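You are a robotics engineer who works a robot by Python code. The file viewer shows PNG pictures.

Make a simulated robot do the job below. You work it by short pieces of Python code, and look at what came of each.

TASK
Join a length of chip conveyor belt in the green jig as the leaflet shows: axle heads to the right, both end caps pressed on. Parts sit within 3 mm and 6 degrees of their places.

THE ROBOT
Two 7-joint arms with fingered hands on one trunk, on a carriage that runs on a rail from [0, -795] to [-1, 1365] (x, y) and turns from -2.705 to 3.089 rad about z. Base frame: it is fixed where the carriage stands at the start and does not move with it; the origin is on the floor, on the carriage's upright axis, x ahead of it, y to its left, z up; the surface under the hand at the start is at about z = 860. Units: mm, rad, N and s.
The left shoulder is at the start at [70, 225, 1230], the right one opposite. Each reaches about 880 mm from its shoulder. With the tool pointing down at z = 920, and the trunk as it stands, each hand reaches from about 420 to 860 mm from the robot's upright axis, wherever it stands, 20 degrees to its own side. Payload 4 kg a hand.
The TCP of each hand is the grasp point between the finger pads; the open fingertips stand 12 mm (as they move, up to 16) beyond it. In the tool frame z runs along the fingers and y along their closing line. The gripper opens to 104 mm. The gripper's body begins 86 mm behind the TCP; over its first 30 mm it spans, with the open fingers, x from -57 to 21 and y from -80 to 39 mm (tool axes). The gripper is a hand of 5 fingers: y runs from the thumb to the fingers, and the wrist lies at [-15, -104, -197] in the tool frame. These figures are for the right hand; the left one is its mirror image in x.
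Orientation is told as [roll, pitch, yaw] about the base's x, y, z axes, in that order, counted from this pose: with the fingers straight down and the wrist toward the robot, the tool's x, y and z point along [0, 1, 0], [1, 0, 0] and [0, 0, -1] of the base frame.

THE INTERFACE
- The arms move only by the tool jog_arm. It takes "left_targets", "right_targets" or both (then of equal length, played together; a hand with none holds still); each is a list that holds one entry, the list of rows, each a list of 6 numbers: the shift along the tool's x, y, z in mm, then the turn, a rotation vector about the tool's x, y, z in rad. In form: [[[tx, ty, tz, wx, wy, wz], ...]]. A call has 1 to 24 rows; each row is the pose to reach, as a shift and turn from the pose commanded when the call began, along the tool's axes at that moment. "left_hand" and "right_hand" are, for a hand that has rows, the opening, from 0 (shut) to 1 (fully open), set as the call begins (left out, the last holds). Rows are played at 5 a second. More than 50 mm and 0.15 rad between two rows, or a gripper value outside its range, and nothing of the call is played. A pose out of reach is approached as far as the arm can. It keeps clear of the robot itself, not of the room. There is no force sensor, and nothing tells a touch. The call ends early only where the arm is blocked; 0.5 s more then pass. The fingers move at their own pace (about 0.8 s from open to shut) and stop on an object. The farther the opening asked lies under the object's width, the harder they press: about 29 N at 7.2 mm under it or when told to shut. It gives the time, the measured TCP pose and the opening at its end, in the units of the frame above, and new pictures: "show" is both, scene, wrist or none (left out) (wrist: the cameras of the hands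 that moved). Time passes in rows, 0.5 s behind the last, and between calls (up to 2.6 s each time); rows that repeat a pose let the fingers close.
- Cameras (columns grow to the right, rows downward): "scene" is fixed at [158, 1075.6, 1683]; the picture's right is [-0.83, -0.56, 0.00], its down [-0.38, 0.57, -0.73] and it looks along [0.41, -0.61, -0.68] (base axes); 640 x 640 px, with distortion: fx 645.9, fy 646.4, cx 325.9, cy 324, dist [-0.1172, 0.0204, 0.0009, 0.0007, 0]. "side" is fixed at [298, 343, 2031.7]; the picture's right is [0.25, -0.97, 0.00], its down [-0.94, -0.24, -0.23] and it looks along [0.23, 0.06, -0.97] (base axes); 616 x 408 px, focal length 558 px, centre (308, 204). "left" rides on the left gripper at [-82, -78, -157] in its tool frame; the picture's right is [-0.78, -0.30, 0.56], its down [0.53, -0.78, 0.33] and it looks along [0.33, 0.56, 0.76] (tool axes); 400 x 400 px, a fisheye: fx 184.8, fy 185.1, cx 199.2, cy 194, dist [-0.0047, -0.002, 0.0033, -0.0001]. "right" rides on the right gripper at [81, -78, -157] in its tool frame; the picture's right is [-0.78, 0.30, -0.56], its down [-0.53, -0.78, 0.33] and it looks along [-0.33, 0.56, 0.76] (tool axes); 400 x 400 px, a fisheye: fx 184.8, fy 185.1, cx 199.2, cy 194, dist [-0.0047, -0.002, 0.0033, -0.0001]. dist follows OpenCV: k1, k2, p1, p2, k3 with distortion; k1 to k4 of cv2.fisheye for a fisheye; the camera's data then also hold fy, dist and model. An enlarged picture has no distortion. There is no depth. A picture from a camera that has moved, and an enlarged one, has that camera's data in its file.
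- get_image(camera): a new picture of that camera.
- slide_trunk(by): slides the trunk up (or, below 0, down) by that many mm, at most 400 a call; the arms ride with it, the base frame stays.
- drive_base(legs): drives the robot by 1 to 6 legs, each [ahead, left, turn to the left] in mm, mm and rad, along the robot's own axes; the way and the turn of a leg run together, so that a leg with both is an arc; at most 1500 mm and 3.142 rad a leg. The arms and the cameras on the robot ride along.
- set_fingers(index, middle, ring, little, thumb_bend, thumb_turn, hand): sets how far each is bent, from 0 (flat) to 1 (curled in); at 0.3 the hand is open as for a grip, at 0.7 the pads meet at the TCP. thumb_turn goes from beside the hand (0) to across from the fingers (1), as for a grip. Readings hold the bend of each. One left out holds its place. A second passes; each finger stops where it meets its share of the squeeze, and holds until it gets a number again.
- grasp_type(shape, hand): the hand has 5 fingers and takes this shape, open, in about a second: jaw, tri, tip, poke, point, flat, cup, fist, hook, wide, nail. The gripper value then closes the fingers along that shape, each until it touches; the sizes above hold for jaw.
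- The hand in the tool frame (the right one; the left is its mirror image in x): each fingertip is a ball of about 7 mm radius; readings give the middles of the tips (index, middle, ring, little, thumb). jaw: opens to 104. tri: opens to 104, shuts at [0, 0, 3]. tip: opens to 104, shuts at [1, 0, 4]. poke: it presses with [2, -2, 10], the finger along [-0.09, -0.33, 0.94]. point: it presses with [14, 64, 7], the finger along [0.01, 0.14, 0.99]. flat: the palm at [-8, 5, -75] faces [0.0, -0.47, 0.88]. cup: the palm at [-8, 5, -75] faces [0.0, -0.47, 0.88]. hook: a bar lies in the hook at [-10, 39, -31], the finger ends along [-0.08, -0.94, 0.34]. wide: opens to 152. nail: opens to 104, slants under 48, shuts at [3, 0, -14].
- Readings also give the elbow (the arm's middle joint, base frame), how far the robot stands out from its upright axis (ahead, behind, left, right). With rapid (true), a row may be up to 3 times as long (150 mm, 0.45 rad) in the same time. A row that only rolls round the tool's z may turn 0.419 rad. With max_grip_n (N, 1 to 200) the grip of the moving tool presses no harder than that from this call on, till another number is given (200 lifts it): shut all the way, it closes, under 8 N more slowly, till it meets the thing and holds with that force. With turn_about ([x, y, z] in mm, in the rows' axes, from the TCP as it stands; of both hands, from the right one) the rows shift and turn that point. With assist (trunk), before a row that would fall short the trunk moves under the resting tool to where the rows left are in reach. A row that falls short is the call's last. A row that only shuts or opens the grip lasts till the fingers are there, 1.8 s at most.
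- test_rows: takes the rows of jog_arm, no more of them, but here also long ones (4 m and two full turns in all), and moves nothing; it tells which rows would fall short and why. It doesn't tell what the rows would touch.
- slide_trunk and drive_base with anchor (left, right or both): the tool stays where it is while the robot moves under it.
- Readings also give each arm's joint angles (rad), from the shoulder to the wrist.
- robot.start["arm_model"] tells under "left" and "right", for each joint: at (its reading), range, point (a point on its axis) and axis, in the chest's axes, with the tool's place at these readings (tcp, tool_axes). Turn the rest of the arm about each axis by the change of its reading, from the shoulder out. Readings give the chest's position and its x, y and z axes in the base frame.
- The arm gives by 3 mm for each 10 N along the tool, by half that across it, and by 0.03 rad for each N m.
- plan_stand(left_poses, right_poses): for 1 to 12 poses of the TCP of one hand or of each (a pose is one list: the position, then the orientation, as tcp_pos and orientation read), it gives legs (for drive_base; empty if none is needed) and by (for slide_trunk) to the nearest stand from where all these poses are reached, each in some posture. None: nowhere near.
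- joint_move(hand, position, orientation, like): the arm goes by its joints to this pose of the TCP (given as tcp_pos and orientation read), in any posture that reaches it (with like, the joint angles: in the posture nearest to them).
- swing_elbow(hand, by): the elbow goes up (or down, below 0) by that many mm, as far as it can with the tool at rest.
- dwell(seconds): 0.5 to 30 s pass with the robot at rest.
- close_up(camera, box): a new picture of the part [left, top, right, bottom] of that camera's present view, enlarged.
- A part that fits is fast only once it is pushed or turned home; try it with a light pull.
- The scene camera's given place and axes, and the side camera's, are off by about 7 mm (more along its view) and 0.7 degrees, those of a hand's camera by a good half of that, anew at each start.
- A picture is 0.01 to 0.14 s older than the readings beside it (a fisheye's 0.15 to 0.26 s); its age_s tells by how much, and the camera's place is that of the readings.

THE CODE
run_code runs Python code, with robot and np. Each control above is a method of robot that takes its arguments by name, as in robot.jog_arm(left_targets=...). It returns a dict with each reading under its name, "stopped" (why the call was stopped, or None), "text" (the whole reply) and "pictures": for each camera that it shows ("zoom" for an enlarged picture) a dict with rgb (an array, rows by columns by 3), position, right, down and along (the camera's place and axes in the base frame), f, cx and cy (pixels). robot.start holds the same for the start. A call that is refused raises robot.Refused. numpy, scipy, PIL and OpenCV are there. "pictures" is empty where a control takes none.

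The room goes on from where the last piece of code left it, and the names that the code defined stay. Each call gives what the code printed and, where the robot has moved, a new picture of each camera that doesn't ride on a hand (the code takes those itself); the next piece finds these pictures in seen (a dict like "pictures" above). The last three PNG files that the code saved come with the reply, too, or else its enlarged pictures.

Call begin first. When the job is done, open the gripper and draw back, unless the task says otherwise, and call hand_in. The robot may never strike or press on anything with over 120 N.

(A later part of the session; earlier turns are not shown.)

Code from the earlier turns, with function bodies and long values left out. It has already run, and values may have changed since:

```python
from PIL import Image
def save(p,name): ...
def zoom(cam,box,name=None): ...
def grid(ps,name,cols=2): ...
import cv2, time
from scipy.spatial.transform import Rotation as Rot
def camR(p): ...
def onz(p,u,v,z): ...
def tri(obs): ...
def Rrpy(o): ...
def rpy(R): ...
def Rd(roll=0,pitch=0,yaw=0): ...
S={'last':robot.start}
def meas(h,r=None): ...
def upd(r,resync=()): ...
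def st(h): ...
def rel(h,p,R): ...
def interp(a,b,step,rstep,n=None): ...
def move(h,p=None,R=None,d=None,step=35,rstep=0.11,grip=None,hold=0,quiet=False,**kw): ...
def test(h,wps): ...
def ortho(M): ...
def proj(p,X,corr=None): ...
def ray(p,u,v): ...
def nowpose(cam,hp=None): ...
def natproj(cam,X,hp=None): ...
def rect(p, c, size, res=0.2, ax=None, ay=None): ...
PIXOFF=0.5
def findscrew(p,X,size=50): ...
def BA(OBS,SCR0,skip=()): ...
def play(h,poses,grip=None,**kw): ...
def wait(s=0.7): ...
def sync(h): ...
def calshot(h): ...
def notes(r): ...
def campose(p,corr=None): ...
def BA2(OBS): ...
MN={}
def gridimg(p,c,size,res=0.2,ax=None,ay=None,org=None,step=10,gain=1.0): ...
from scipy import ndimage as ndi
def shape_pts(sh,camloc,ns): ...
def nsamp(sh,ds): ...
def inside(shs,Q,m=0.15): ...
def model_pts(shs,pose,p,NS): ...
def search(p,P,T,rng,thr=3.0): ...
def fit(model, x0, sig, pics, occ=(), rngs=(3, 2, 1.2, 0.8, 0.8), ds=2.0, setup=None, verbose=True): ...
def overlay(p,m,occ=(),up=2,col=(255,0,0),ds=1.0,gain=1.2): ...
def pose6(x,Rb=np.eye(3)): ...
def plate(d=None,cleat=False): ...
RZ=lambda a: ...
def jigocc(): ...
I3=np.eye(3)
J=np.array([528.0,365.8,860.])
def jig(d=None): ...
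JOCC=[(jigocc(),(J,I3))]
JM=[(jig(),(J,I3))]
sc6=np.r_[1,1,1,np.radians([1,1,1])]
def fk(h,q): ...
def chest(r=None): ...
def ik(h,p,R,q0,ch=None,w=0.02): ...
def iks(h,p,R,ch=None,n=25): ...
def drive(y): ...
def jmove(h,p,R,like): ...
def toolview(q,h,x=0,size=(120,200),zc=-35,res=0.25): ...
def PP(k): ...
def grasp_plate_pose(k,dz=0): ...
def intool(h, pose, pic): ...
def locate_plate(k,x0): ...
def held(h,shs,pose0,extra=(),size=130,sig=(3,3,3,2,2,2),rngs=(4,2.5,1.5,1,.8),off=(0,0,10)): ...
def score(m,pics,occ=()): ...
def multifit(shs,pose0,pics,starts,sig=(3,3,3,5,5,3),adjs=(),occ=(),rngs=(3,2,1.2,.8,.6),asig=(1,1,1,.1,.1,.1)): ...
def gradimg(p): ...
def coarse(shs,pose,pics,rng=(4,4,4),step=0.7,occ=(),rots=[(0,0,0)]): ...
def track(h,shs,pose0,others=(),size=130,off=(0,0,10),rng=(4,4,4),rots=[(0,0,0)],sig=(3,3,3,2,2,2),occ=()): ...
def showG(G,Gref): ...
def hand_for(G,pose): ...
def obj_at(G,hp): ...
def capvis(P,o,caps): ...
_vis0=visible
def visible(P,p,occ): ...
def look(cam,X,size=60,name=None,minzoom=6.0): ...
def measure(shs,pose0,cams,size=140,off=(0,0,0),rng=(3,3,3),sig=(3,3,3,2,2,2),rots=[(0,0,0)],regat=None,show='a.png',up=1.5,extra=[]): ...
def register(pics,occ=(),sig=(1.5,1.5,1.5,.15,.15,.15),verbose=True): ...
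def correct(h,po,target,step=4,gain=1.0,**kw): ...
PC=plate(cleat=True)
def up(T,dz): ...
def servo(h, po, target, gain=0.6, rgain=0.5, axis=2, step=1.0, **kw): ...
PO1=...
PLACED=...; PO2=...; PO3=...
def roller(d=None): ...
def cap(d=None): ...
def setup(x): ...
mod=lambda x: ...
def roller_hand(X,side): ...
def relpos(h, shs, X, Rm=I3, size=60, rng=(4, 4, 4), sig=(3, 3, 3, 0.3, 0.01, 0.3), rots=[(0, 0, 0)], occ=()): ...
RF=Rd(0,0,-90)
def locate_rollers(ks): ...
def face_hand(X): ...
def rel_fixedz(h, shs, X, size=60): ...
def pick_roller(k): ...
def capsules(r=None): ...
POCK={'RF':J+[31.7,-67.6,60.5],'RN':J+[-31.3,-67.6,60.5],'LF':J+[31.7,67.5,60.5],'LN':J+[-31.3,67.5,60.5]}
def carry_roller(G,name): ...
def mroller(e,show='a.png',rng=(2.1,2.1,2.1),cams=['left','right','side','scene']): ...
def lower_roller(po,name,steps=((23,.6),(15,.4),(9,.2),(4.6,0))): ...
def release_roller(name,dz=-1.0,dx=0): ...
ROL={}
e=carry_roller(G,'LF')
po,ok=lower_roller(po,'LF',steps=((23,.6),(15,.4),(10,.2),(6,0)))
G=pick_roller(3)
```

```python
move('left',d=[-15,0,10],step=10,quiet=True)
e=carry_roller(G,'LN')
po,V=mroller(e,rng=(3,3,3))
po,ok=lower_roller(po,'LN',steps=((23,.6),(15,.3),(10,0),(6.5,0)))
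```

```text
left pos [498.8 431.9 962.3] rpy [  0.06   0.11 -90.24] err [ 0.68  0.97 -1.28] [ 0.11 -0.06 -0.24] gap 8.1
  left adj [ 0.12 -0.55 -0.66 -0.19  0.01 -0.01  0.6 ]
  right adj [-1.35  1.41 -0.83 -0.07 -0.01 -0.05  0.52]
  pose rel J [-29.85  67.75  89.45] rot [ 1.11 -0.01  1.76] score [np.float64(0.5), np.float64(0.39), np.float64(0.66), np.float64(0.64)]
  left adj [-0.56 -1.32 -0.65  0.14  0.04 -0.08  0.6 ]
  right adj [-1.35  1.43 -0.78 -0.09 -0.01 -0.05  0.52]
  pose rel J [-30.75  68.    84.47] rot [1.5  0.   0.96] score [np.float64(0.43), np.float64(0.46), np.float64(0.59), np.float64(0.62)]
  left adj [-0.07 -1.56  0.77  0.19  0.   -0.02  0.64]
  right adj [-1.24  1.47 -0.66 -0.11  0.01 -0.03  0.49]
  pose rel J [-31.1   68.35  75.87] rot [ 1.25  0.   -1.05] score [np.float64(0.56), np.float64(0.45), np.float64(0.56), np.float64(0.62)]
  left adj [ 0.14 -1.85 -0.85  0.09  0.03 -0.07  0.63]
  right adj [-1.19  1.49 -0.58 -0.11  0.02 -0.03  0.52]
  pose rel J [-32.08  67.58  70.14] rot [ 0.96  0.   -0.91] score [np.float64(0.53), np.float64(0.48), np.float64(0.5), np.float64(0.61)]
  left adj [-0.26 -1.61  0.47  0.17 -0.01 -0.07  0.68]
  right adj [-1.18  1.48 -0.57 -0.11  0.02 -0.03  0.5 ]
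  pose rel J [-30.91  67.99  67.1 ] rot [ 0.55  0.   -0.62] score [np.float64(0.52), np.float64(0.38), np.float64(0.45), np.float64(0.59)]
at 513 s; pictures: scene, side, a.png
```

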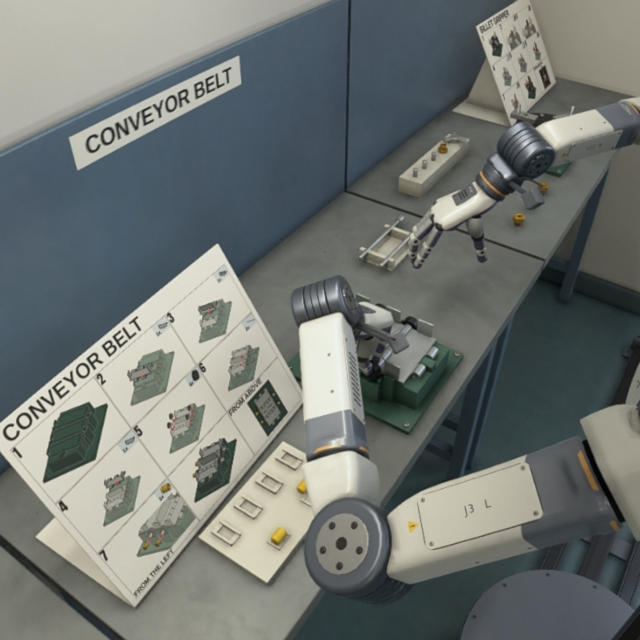

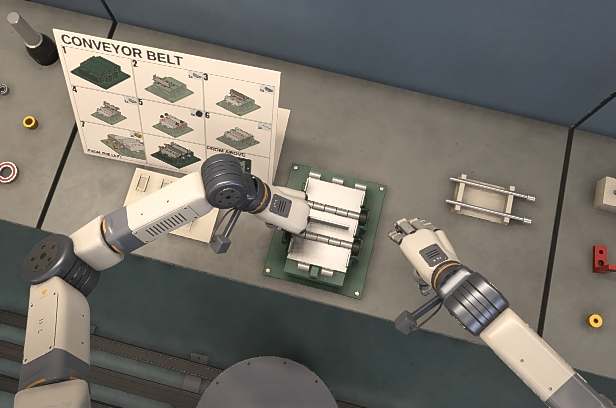

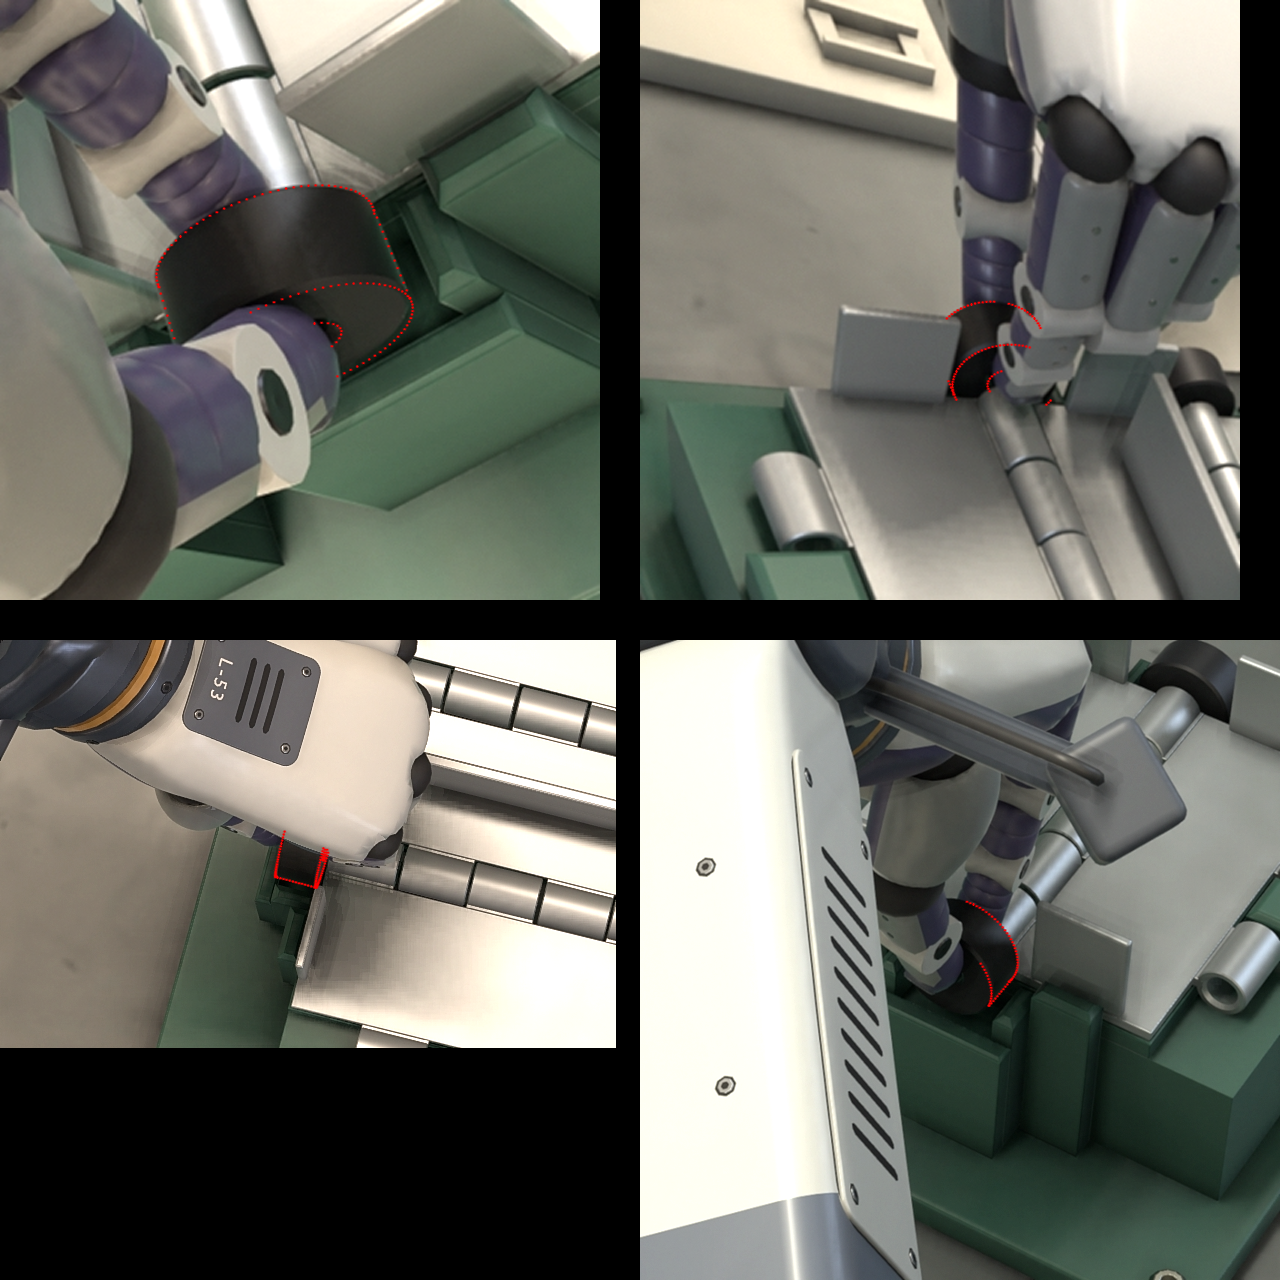

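```python
move('left',d=[0,-0.4,0],step=1,quiet=True)
ROL['LN']=release_roller('LN',-1.0,-0.2)
move('left',d=[0,0,30],quiet=True);move('left',[500,560,1030],Rd(0,0,-20));wait(1)
def survey(cams=('left','right','side','scene')):
    global PO1,PO2,PO3,PLACED
    pics=[]
    for c in cams:
        g=[look(c,J+[a,b,60],100) for a in(-40,40) for b in(-45,45)]
        if c in MN: print(c,register(g+[look(c,J+[a,0,40],170) for a in(-55,55)],occ=PLACED,verbose=False))
        pics+=g
    keys=['RF','RN','LF','LN']
    def mod(x): return [(s,(J+[x[3*i],x[3*i+1],60.7],RZ(x[3*i+2]))) for i,s in enumerate([plate(),PC,plate()])]+[(roller(),(J+x[9+3*i:12+3*i],I3)) for i in range(4)]
    x0=np.r_[[[*(p[0]-J)[:2],np.degrees(Rot.from_matrix(p[1]).as_rotvec()[2])] for p in(PO1,PO2,PO3)]].ravel()
    x=fit(mod,np.r_[x0,np.array([POCK[k]-J for k in keys]).ravel()],np.ones(21),pics,occ=JM+JOCC,rngs=(1.5,1,.6),ds=3,verbose=False)
    print(x.reshape(-1,3));m=mod(x);PO1,PO2,PO3=[a[1] for a in m[:3]];PLACED=m
    return pics,m
pics,m=survey()
grid([overlay(pics[i],m,occ=JM+JOCC,up=1.5 if i<8 else 1,ds=2) for i in (1,3,4,6,13,15)],'a.png',3)
```

```text
left pos [498.4 432.3 999.3] rpy [  0.11  -2.35 -90.24] err [ 1.2   1.59 -1.96] [ 0.07 -0.08  0.14] gap 23.2
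  left adj [ 0.11 -1.14 -0.06  0.14 -0.06 -0.03  0.63]
  right adj [-1.34  1.6  -0.7  -0.11  0.   -0.05  0.53]
  pose rel J [-31.51  67.47  59.86] rot [-0.09  0.   -0.15] score [np.float64(0.36), np.float64(0.65), np.float64(0.47), np.float64(0.49)]
left pos [ 500.3  560.4 1028.6] rpy [ -0.11   0.11 -20.  ] err [ 0.3  0.4 -1.4] [-0.07  0.15  0.  ] gap 23.2
left [ 0.52 -1.51 -0.78  0.04  0.08 -0.08  0.62]
right [-1.14  1.2  -0.79 -0.06  0.01 -0.    0.57]
[[-62.29  -0.44   0.37]
 [  0.39  -0.4   -0.01]
 [ 62.84  -0.45  -0.35]
 [ 31.08 -67.21  60.27]
 [-31.27 -67.34  60.08]
 [ 30.95  67.47  61.25]
 [-31.58  67.37  60.03]]
at 525 s; pictures: scene, side, a.png
```

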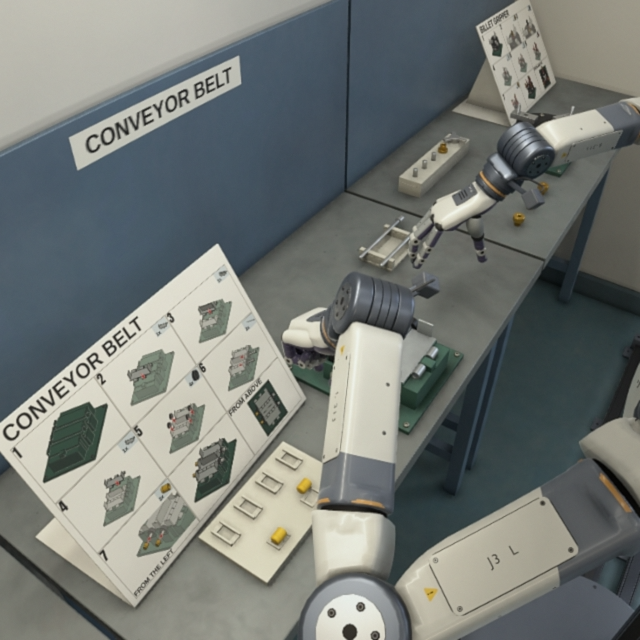

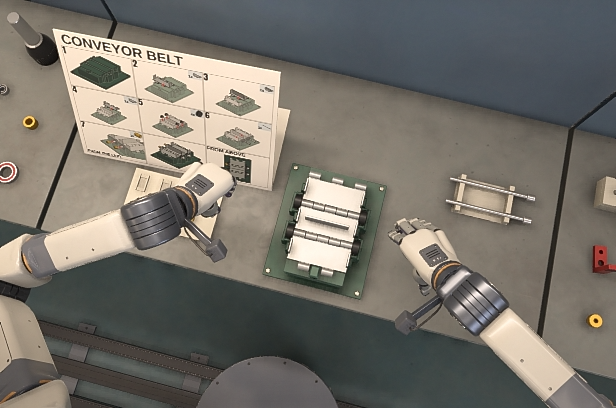

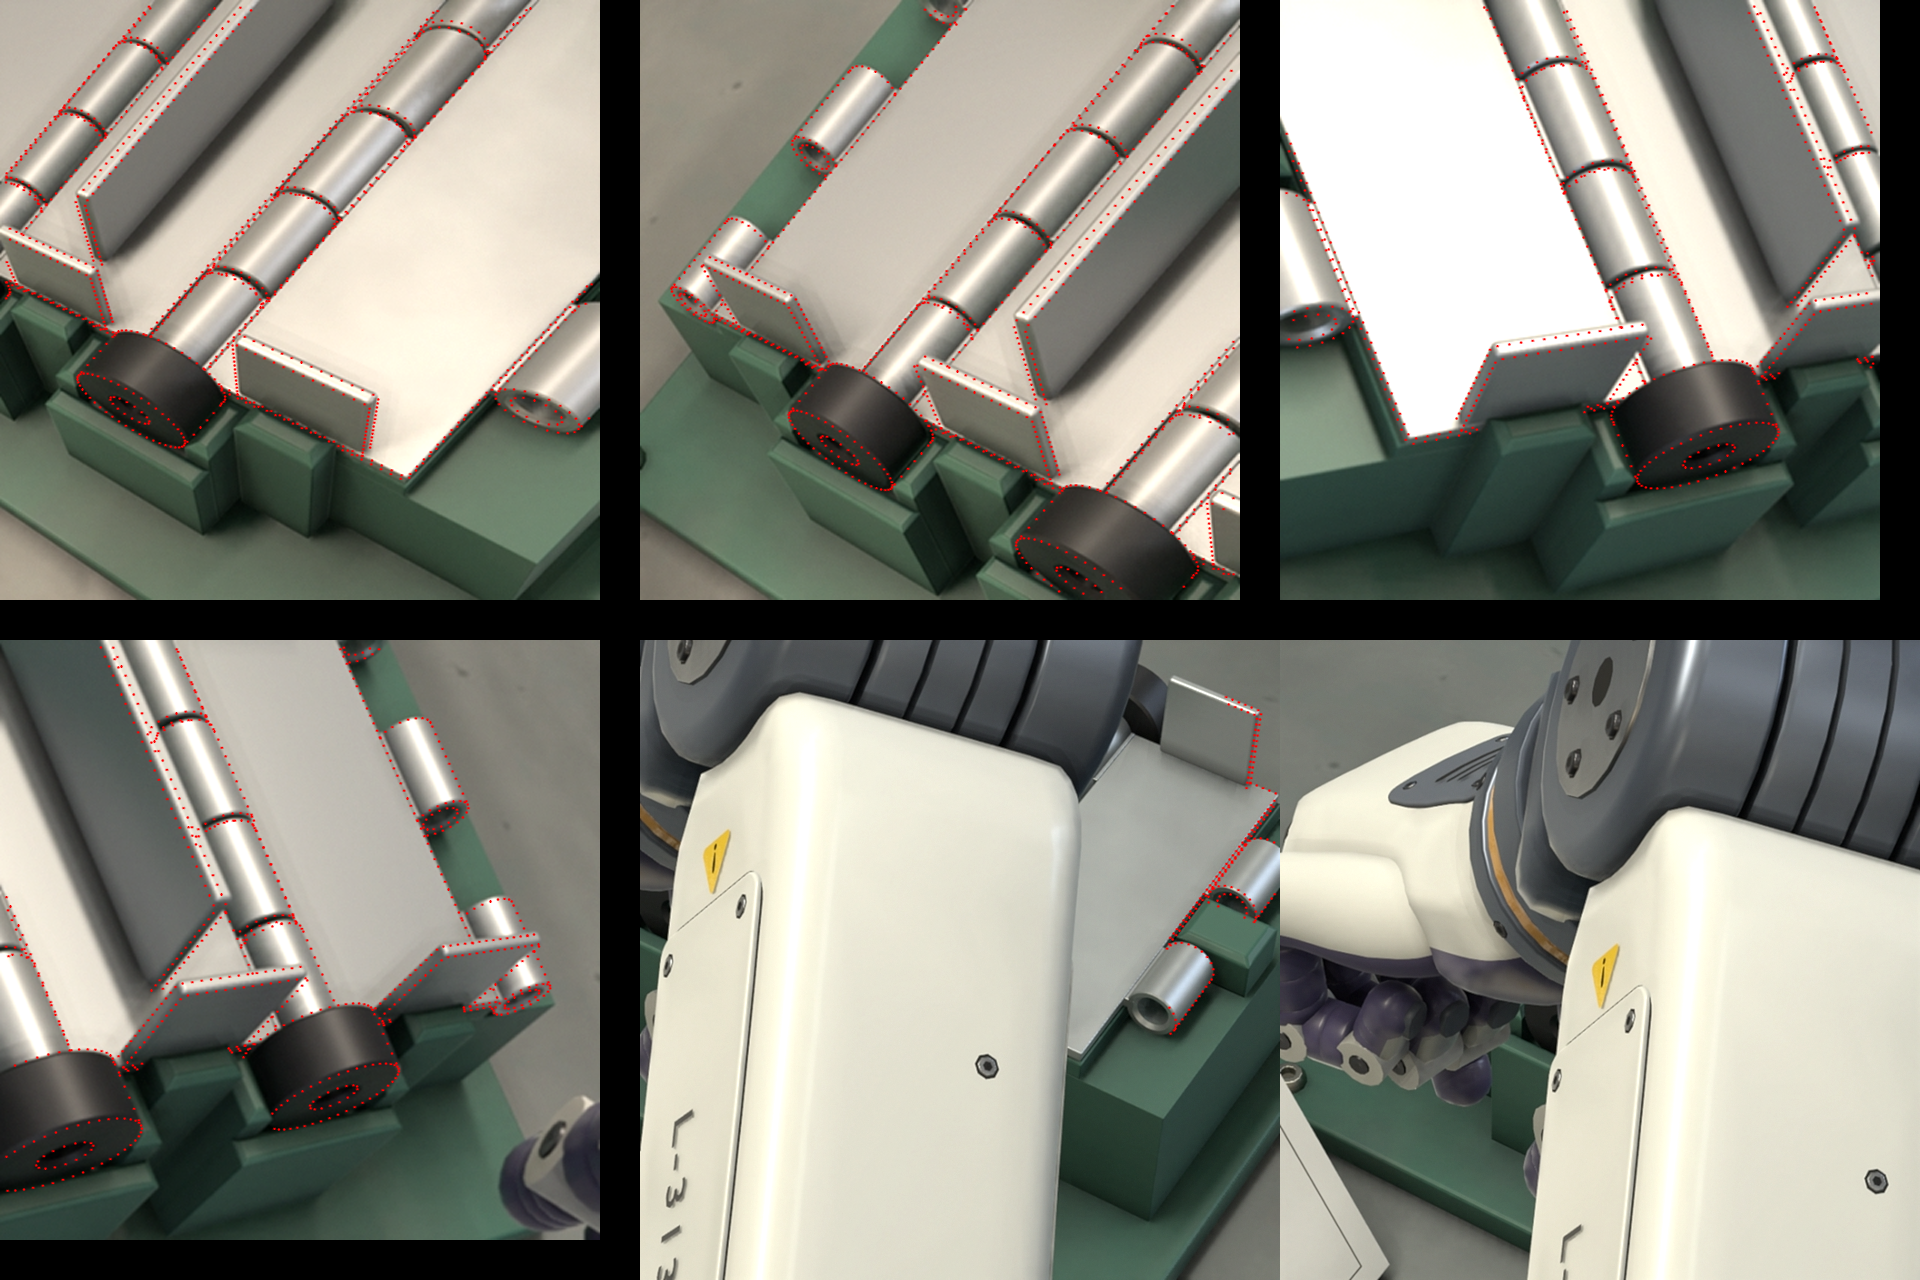

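```python
move('left',[430,620,1130],Rd(0,0,-20)); move('right',[470,120,1100],Rd(0,0,10))
drive(300)
r=upd(robot.grasp_type(shape='tri',hand='right'))
for g in [0.22,0.08]:
    move('right',grip=g,hold=5,quiet=True);wait(.6);r=S['last'];print(g,r['right_fingertips'],r['right_bend'],r['right_finger_gap'])
move('right',[600,-60,1030],Rd(0,0,0),grip=0.22);wait(1)
AD=np.array([4,164,7,15.5])
def axle(d=None):
    r,L,rh,hl=AD if d is None else d   # origin at the head's shoulder, tip toward +y
    return [('c',(0,L/2,0),(r,L/2,0)),('c',(0,-hl/2,0),(rh,hl/2,0))]
AP=np.array([[646.8,-27,888],[696.6,-27,888]])
AV={c:[look(c,[670,y,888],100) for y in(0,100)] for c in ['side','scene','right']}
def setup(x):
    for p in AV['right']: p['adj']=x[-6:]*sc6
mod=lambda x:[(axle(x[12:16]),pose6(x[6*i:6*i+6])) for i in range(2)]
x=fit(mod,np.r_[AP[0],0,0,0,AP[1],0,0,0,AD,np.zeros(6)],np.r_[3,3,3,.5,0,.5,3,3,3,.5,0,.5,.3,3,.5,1,1,1,1,.1,.1,.1],sum(AV.values(),[]),setup=setup,rngs=(4,3,2,1.2,.8,.6),ds=1.5)
grid([overlay(p,mod(x),up=1.5 if c=='right' else 1,ds=2) for c in AV for p in AV[c]],'a.png',3)
```

```text
left pos [ 430.6  618.3 1131.5] rpy [ -0.11  -0.11 -20.05] err [ 0.6 -1.7  1.5] [-0.15 -0.07 -0.05] gap 23.2
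right pos [ 470.4  117.8 1099.4] rpy [ 0.   -0.11  9.8 ] err [ 0.4 -2.2 -0.6] [ 0.02 -0.11 -0.2 ] gap 103.6
chest [-0.1, 296.9, 1253.1] []
0.22 [[9.4, 18.9, 4.4], [-8.4, 19.1, 4.0], [-25.3, -6.7, -55.2], [-36.0, -7.9, -61.6], [0.3, -19.6, 2.5]] [0.61, 0.61, 0.95, 0.96, 0.61, 1.0] 23.2
0.08 [[9.6, 11.4, 4.5], [-8.2, 11.7, 3.8], [-25.3, -6.7, -55.2], [-36.0, -7.9, -61.6], [-0.4, -11.6, 2.7]] [0.67, 0.67, 0.95, 0.96, 0.67, 1.0] 7.2
right pos [ 602.1  -58.3 1031.1] rpy [0.17 0.06 0.34] err [2.1 1.7 1.1] [0.17 0.06 0.34] gap 20.8
fit n 1787 of 1987 med 0.075 x [648.27 -28.88 886.17  -0.27   0.    -0.08 697.25 -29.43 882.87  -0.15   0.    -0.08   2.65 163.29   8.1   14.9   -0.08   0.45  -0.11  -0.02  -0.     0.06] sd [0.17 0.16 0.51 0.23 0.   0.08 0.08 0.1  0.15 0.12 0.   0.06 0.01 0.15 0.07 0.1  0.41 0.51 0.44 0.07 0.08 0.05]
at 539 s; pictures: scene, side, a.png
```

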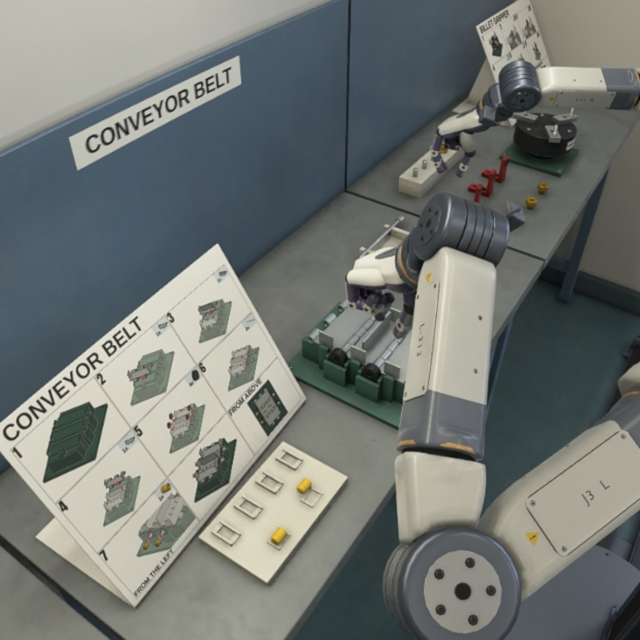

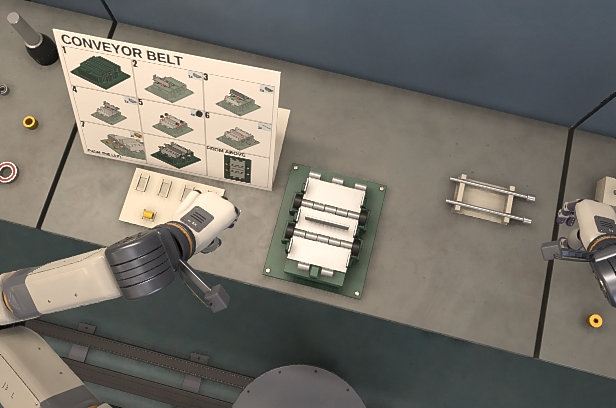

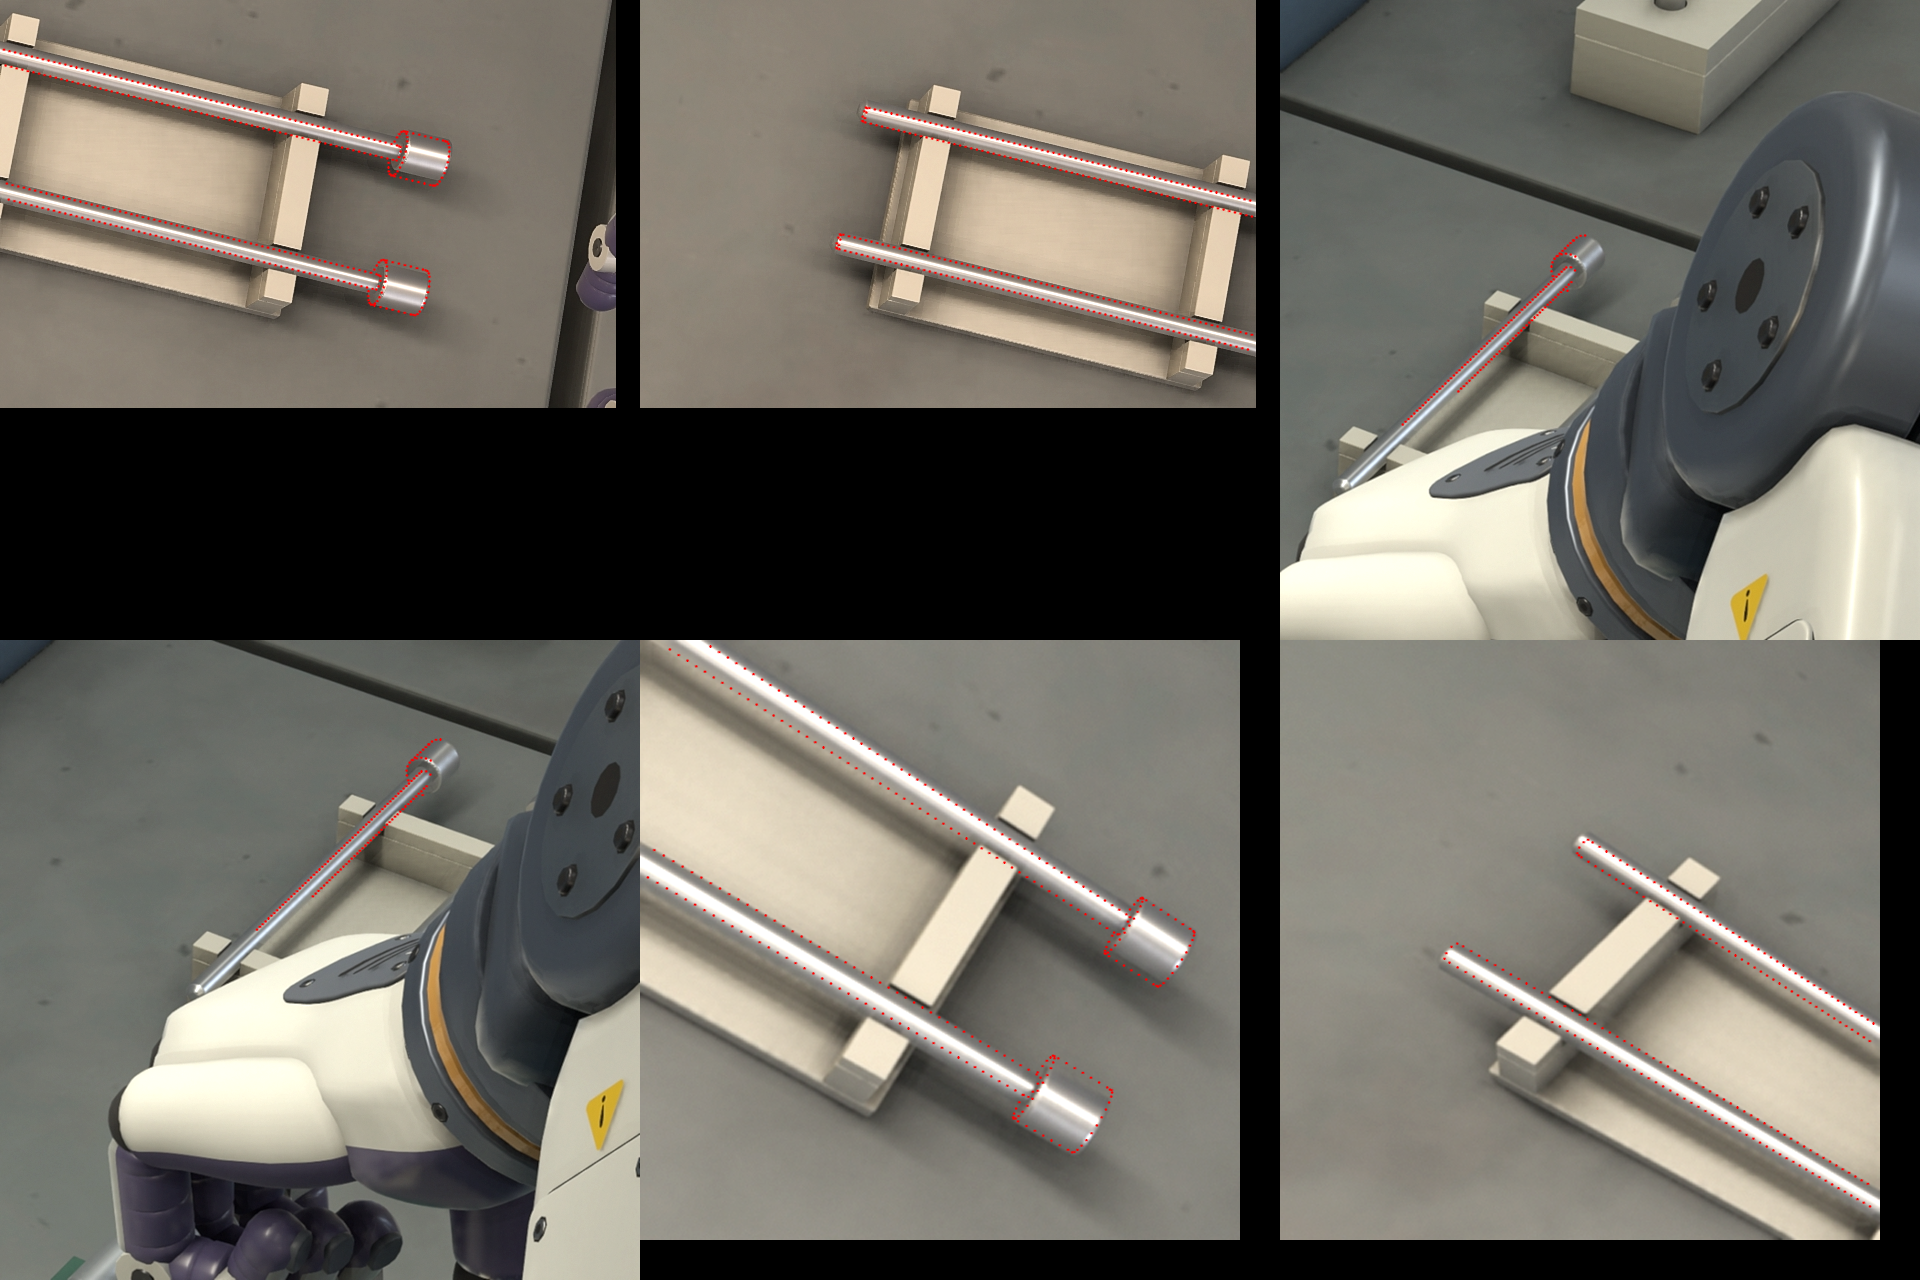

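```python
move('left',[400,800,1130],Rd(0,0,-20));wait(.7)
AV={c:[look(c,[670,y,888],100) for y in(0,100)] for c in ['side','scene','right']}
def strip(p,A,u,y0,y1,half=12,res=0.1,dy=0.25):
    # image along the axis A+u*t, across = true distance of the ray from the axis
    o=campose(p)[0];t=np.arange(y0,y1,dy);C=A+u*t[:,None];v=o-C;v-=(v@u)[:,None]*u;v/=np.linalg.norm(v,axis=1)[:,None];n=np.cross(u,v)
    s=np.arange(-half,half+1e-6,res);P=C[None]+s[:,None,None]*n[None]
    uv=(proj(p,P)-PIXOFF).astype(np.float32)
    return cv2.remap(np.asarray(p['rgb']),uv[...,0],uv[...,1],cv2.INTER_CUBIC),t,s,n[len(n)//2]
ims=[]
for k in range(2):
  for c in AV:
    a,t,s,n=strip(AV[c][0],AP[k],np.array([0,1.,0]),-25,70,dy=.125,res=.125);b,t2,s,n=strip(AV[c][1],AP[k],np.array([0,1.,0]),70,180,dy=.125,res=.125)
    im=np.hstack([a,b]).copy();print(c,n)
    for v in(-4,0,4): im[int((v+12)/.125),::8]=(255,0,0)
    for v in range(-20,180,10): im[:12,int((v+25)/.125)]=(255,255,0);cv2.putText(im,str(v),(int((v+25)/.125)+2,20),0,.4,(255,255,0))
    ims.append(im)
grid(ims,'a.png',1)
```

```text
left pos [ 397.5  799.5 1130.9] rpy [ -0.11  -0.06 -20.  ] err [-2.5 -0.5  0.9] [-0.13 -0.01  0.  ] gap 23.2
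side [ 0.96 -0.    0.29]
scene [ 0.85 -0.    0.52]
right [ 0.92 -0.    0.39]
side [ 0.94 -0.    0.33]
scene [ 0.83 -0.    0.56]
right [ 0.86 -0.    0.51]
at 542 s; pictures: scene, side, a.png
```

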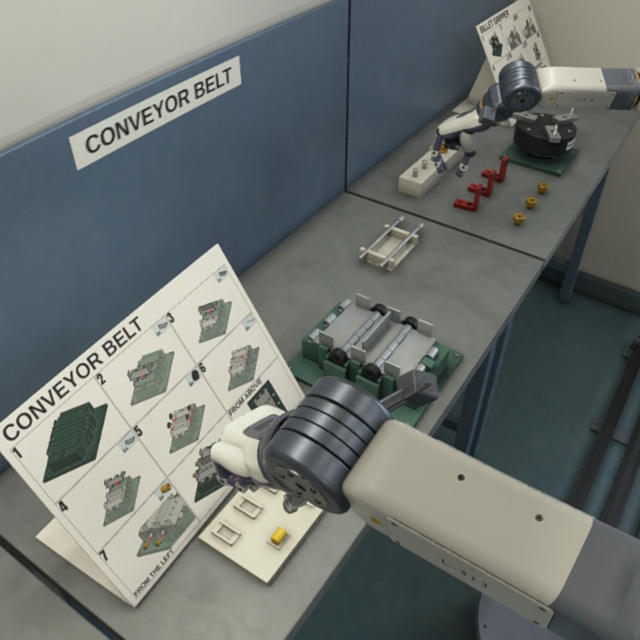

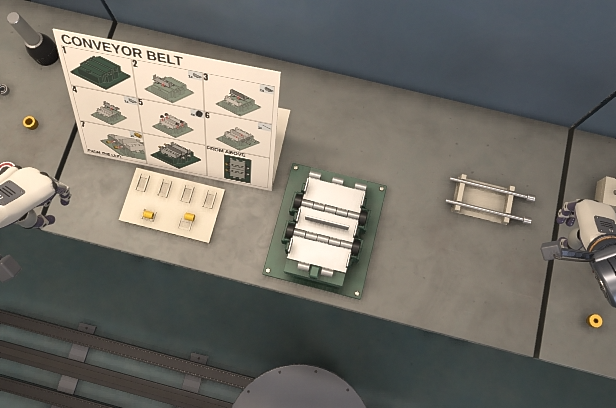

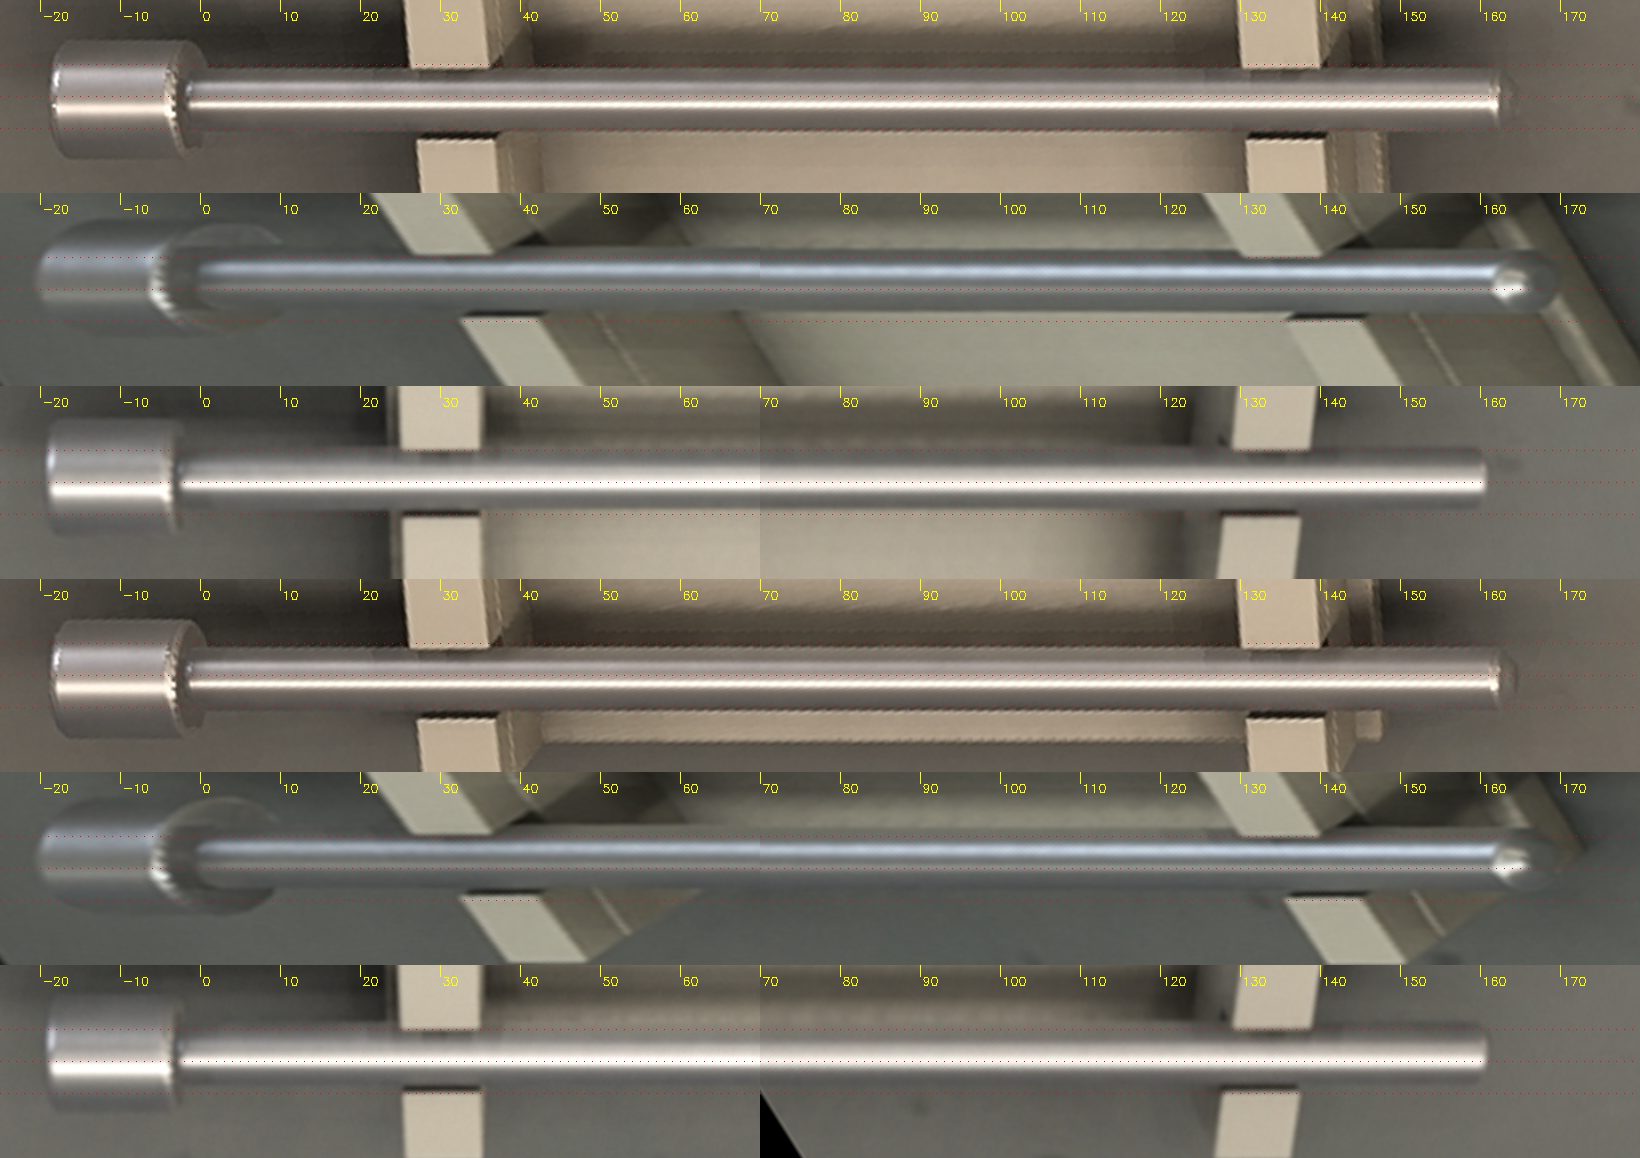

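```python
AD=np.array([4,165.3,7.5,16]); AP=np.array([[647.7,-29,886.5],[697.5,-29,886.5]]); UY=np.array([0,1.,0])
def edge_off(p,A,u,t0,t1,rng=3.0,r=4.0,occ=None):
    # offset of the shaft's silhouette pair from the axis guess, in one stretch
    C=A+u*np.linspace(t0,t1,5)[:,None];n0=None
    uv=proj(p,C);H,W=p['rgb'].shape[:2]
    if uv.min()<12 or (uv[:,0]>W-12).any() or (uv[:,1]>H-12).any(): return None
    o=campose(p)[0];v=o-C[2];v-=(v@u)*u;v/=np.linalg.norm(v);n=np.cross(u,v)
    Q=np.vstack([C+n*r,C-n*r])
    if not capvis(Q,o,p['caps']).all(): return None
    if occ is not None and not _vis0(Q,p,occ).all(): return None
    im,t,s,n=strip(p,A,u,t0,t1,half=r+rng+2,res=.1,dy=.25)
    pr=np.median(im.astype(float),1) if False else im.astype(float).mean(1)
    px=np.linalg.norm(proj(p,C[2]+n)-proj(p,C[2]));sg=max(0.6/px,0.12)/.1
    g=ndi.gaussian_filter1d(pr,sg,axis=0,order=1)*10; gs=ndi.gaussian_filter1d(pr,sg+7,axis=0,order=1)*10
    e=np.linalg.norm(g-gs,axis=1); e=np.minimum(e,np.linalg.norm(g,axis=1)); f=np.log1p(e/2.0)
    k=int(round(r*10));sc=f[:-2*k]+f[2*k:]-0.5*np.abs(f[:-2*k]-f[2*k:]);ss=s[k:-k]
    sc=np.where(np.abs(ss)<=rng,sc,0);i=sc.argmax()
    return ss[i],sc[i],n
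for c in AV:
    for k in range(2):
        out=[]
        for t0 in range(0,160,16):
            for p in AV[c]:
                e=edge_off(p,AP[k],UY,t0+2,t0+16)
                if e: out.append('%d:%.1f(%.1f)'%(t0,e[0],e[1]));break
        print(c,k,' '.join(out))
RA=Rd(0,0,0)
def axle_hand(k): return AP[k]+[0,60,1.5]
p=axle_hand(0)
test('right',[(p+[0,0,80],RA),(p,RA),(p+[0,0,60],RA),(J+[31.5,-220,100],RA),(J+[31.5,-95,62],RA),(J+[-31.5,-220,62],RA),(J+[-31.5,-95,62],RA)])
move('right',p+[0,0,110],RA,grip=0.22);move('right',p+[0,0,22],RA,step=15);wait(1)
q=look('right',AP[0]+[0,85,0],110);save(q,'a.png')
```

```text
side 0 0:-0.0(4.2) 16:0.9(5.6) 32:0.9(5.0) 48:-0.0(7.2) 64:-0.0(7.1) 80:-0.0(6.9) 96:-0.0(6.9) 112:-0.0(7.2) 128:-0.0(8.2) 144:-0.0(4.1)
side 1 0:0.1(6.0) 16:-0.0(5.8) 32:1.1(5.5) 48:0.1(8.6) 64:0.1(8.6) 80:0.1(8.5) 96:0.1(8.5) 112:-0.0(8.4) 128:0.2(7.8) 144:0.1(5.5)
scene 0 0:0.5(2.9) 16:0.9(2.4) 32:-1.4(6.3) 48:-1.4(3.3) 64:-1.4(5.5) 80:-1.3(7.4) 96:-1.3(7.7) 112:-1.2(7.9) 128:-0.3(8.2) 144:-1.3(5.0)
scene 1 0:1.8(3.9) 16:-1.6(2.7) 32:-1.4(6.5) 48:-1.4(4.8) 64:-1.2(2.7) 80:-1.2(3.5) 96:-1.2(4.6) 112:-1.2(4.7) 128:-0.2(7.7) 144:-1.1(3.4)
right 0 0:-2.4(3.6) 16:-0.2(6.4) 32:-0.1(5.5) 48:-1.2(4.4) 64:-0.6(5.0) 80:-0.6(4.5) 96:-0.6(4.4) 112:-0.9(3.8) 128:-0.2(7.5) 144:-0.8(4.3)
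right 1 0:-2.9(2.6) 16:-0.1(6.6) 32:-0.1(6.0) 48:-2.9(4.3) 64:-2.9(4.3) 80:-2.9(4.3) 96:-2.9(3.8) 112:-1.4(4.2) 128:-0.1(7.6) 144:-1.1(4.7)
every row is in reach
right fingertips at the last pose, as now bent (base frame): [[516.0, 280.0, 917.0], [515.0, 263.0, 917.0], [490.0, 246.0, 976.0], [489.0, 235.0, 983.0], [478.0, 271.0, 918.0]]
right pos [649.2  33.2 998.8] rpy [0.11 0.06 0.29] err [1.5 2.2 0.8] [0.11 0.06 0.29] gap 20.8
right pos [648.1  32.4 909.8] rpy [0.17 0.06 0.29] err [ 0.4  1.4 -0.2] [0.17 0.06 0.29] gap 20.8
at 546 s; pictures: scene, side, a.png
```

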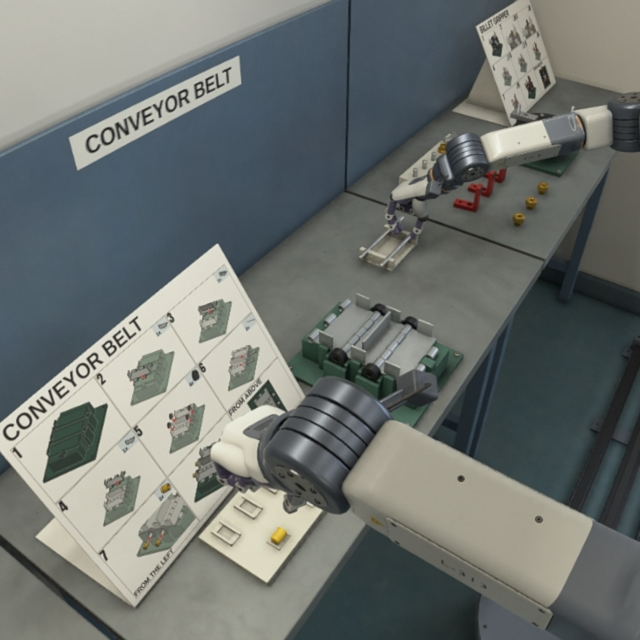

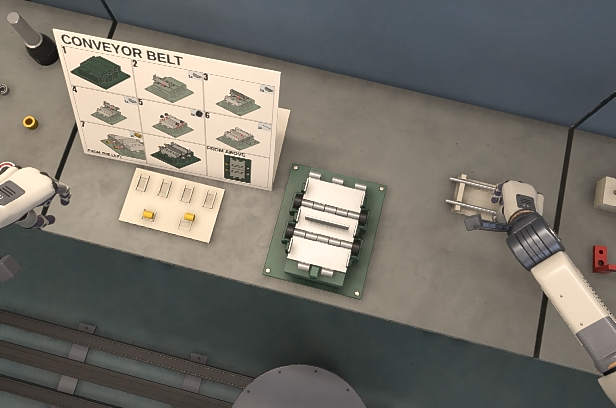

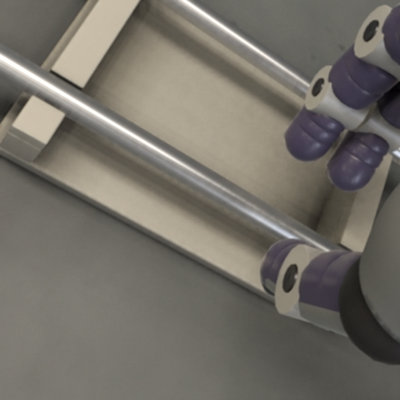

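```python
qs=AV['scene'][1]
a=gridimg(AV['side'][1],[672,110,886],(100,40),0.125,step=5)
b=gridimg(qs,[672,111,875],(40,100),0.1,ax=[0,0,1],ay=[1,0,0],step=5,gain=1.3)
Image.fromarray(a).save('a.png');Image.fromarray(b).save('b.png')
print([edge_off(q,AP[0],UY,t,t+14) for t in (80,95,110)])
```

```text
[(np.float64(0.6999999999999655), np.float64(5.0932681255877625), array([ 0.91, -0.  ,  0.41])), (np.float64(0.6999999999999655), np.float64(5.828387031786434), array([ 0.91, -0.  ,  0.41])), (np.float64(-2.9000000000000217), np.float64(4.29643339557261), array([ 0.91, -0.  ,  0.41]))]
at 546 s; pictures: a.png, b.png
```

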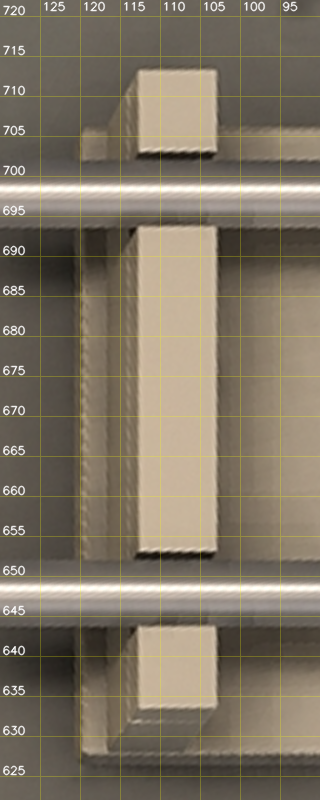

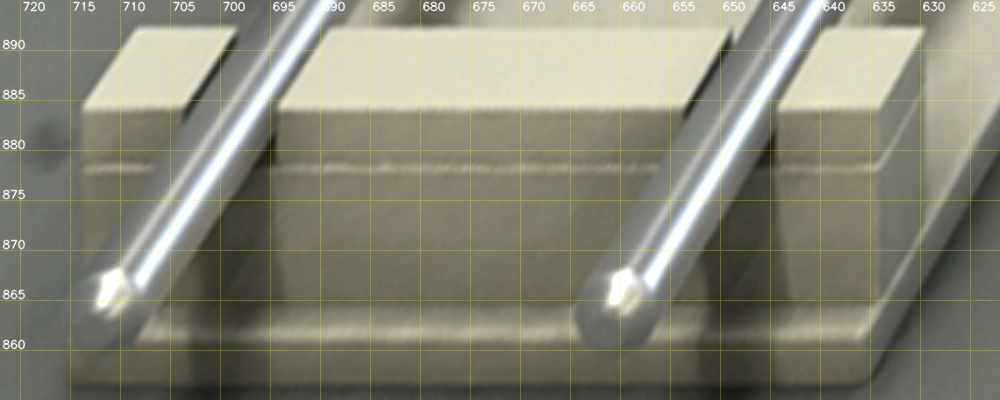

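```python
AP=np.array([[648.4,-29,884],[698.4,-29,884]])
move('right',d=[1,-0.5,-8],step=3);move('right',d=[0,0,-16.3],step=3);wait(.8)
q0=look('right',AP[0]+[0,85,0],110);print([edge_off(q0,AP[0],UY,t,t+14) for t in (80,95,110)])
move('right',grip=0.0,hold=8,max_grip_n=18);print(S['last']['right_fingertips'])
move('right',d=[0,0,18],step=3);wait(1.5);print(S['last']['right_fingertips'])
A=AP[0]+[0,0,18]
q=look('right',A+[0,100,0],130);qs=look('side',A+[0,80,0],140);qc=look('scene',A+[0,80,0],140)
for p in(q,qs,qc): print([ (t,)+tuple(np.round(e[:2],1)) for t in range(0,160,16) for e in [edge_off(p,A,UY,t+2,t+16,rng=4)] if e])
grid([q0,q,qs,qc],'a.png')
```

```text
right pos [649.2  31.3 901.7] rpy [ 0.11 -0.06  0.29] err [ 0.5  0.8 -0.3] [ 0.11 -0.06  0.29] gap 20.8
right pos [647.9  32.1 884.8] rpy [ 0.11 -0.06  0.29] err [-0.8  1.6 -0.9] [ 0.11 -0.06  0.29] gap 20.8
[(np.float64(0.29999999999996696), np.float64(5.508409779213431), array([ 0.89, -0.  ,  0.45])), (np.float64(0.19999999999996732), np.float64(6.329452825582209), array([ 0.89, -0.  ,  0.45])), (np.float64(0.29999999999996696), np.float64(5.309767916372456), array([ 0.89, -0.  ,  0.45]))]
right pos [647.9  32.3 884.5] rpy [ 0.17 -0.06  0.29] err [-0.8  1.8 -1.2] [ 0.17 -0.06  0.29] gap 0.0
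[[8.1, 4.8, 3.1], [-7.6, 3.1, 2.4], [-24.8, -7.1, -59.7], [-36.7, -6.4, -66.2], [1.2, -2.2, 0.6]]
right pos [650.6  29.8 903.4] rpy [ 0.11 -0.06  0.29] err [ 1.9 -0.7 -0.3] [ 0.11 -0.06  0.29] gap 0.0
[[8.1, 4.8, 3.1], [-7.6, 3.1, 2.4], [-24.8, -4.9, -65.0], [-37.5, -4.9, -70.3], [1.2, -2.2, 0.6]]
[(80, np.float64(-3.0), np.float64(0.8)), (96, np.float64(-3.8), np.float64(0.8)), (112, np.float64(-3.8), np.float64(0.7)), (128, np.float64(1.8), np.float64(1.9)), (144, np.float64(-3.7), np.float64(0.7))]
[(80, np.float64(1.8), np.float64(3.0)), (96, np.float64(2.0), np.float64(2.9)), (112, np.float64(2.2), np.float64(2.7)), (128, np.float64(3.5), np.float64(5.0)), (144, np.float64(3.1), np.float64(3.2))]
[(80, np.float64(3.8), np.float64(1.3)), (96, np.float64(0.5), np.float64(0.8)), (112, np.float64(3.6), np.float64(0.9)), (128, np.float64(-0.5), np.float64(0.6)), (144, np.float64(-1.2), np.float64(1.9))]
at 556 s; pictures: scene, side, a.png
```

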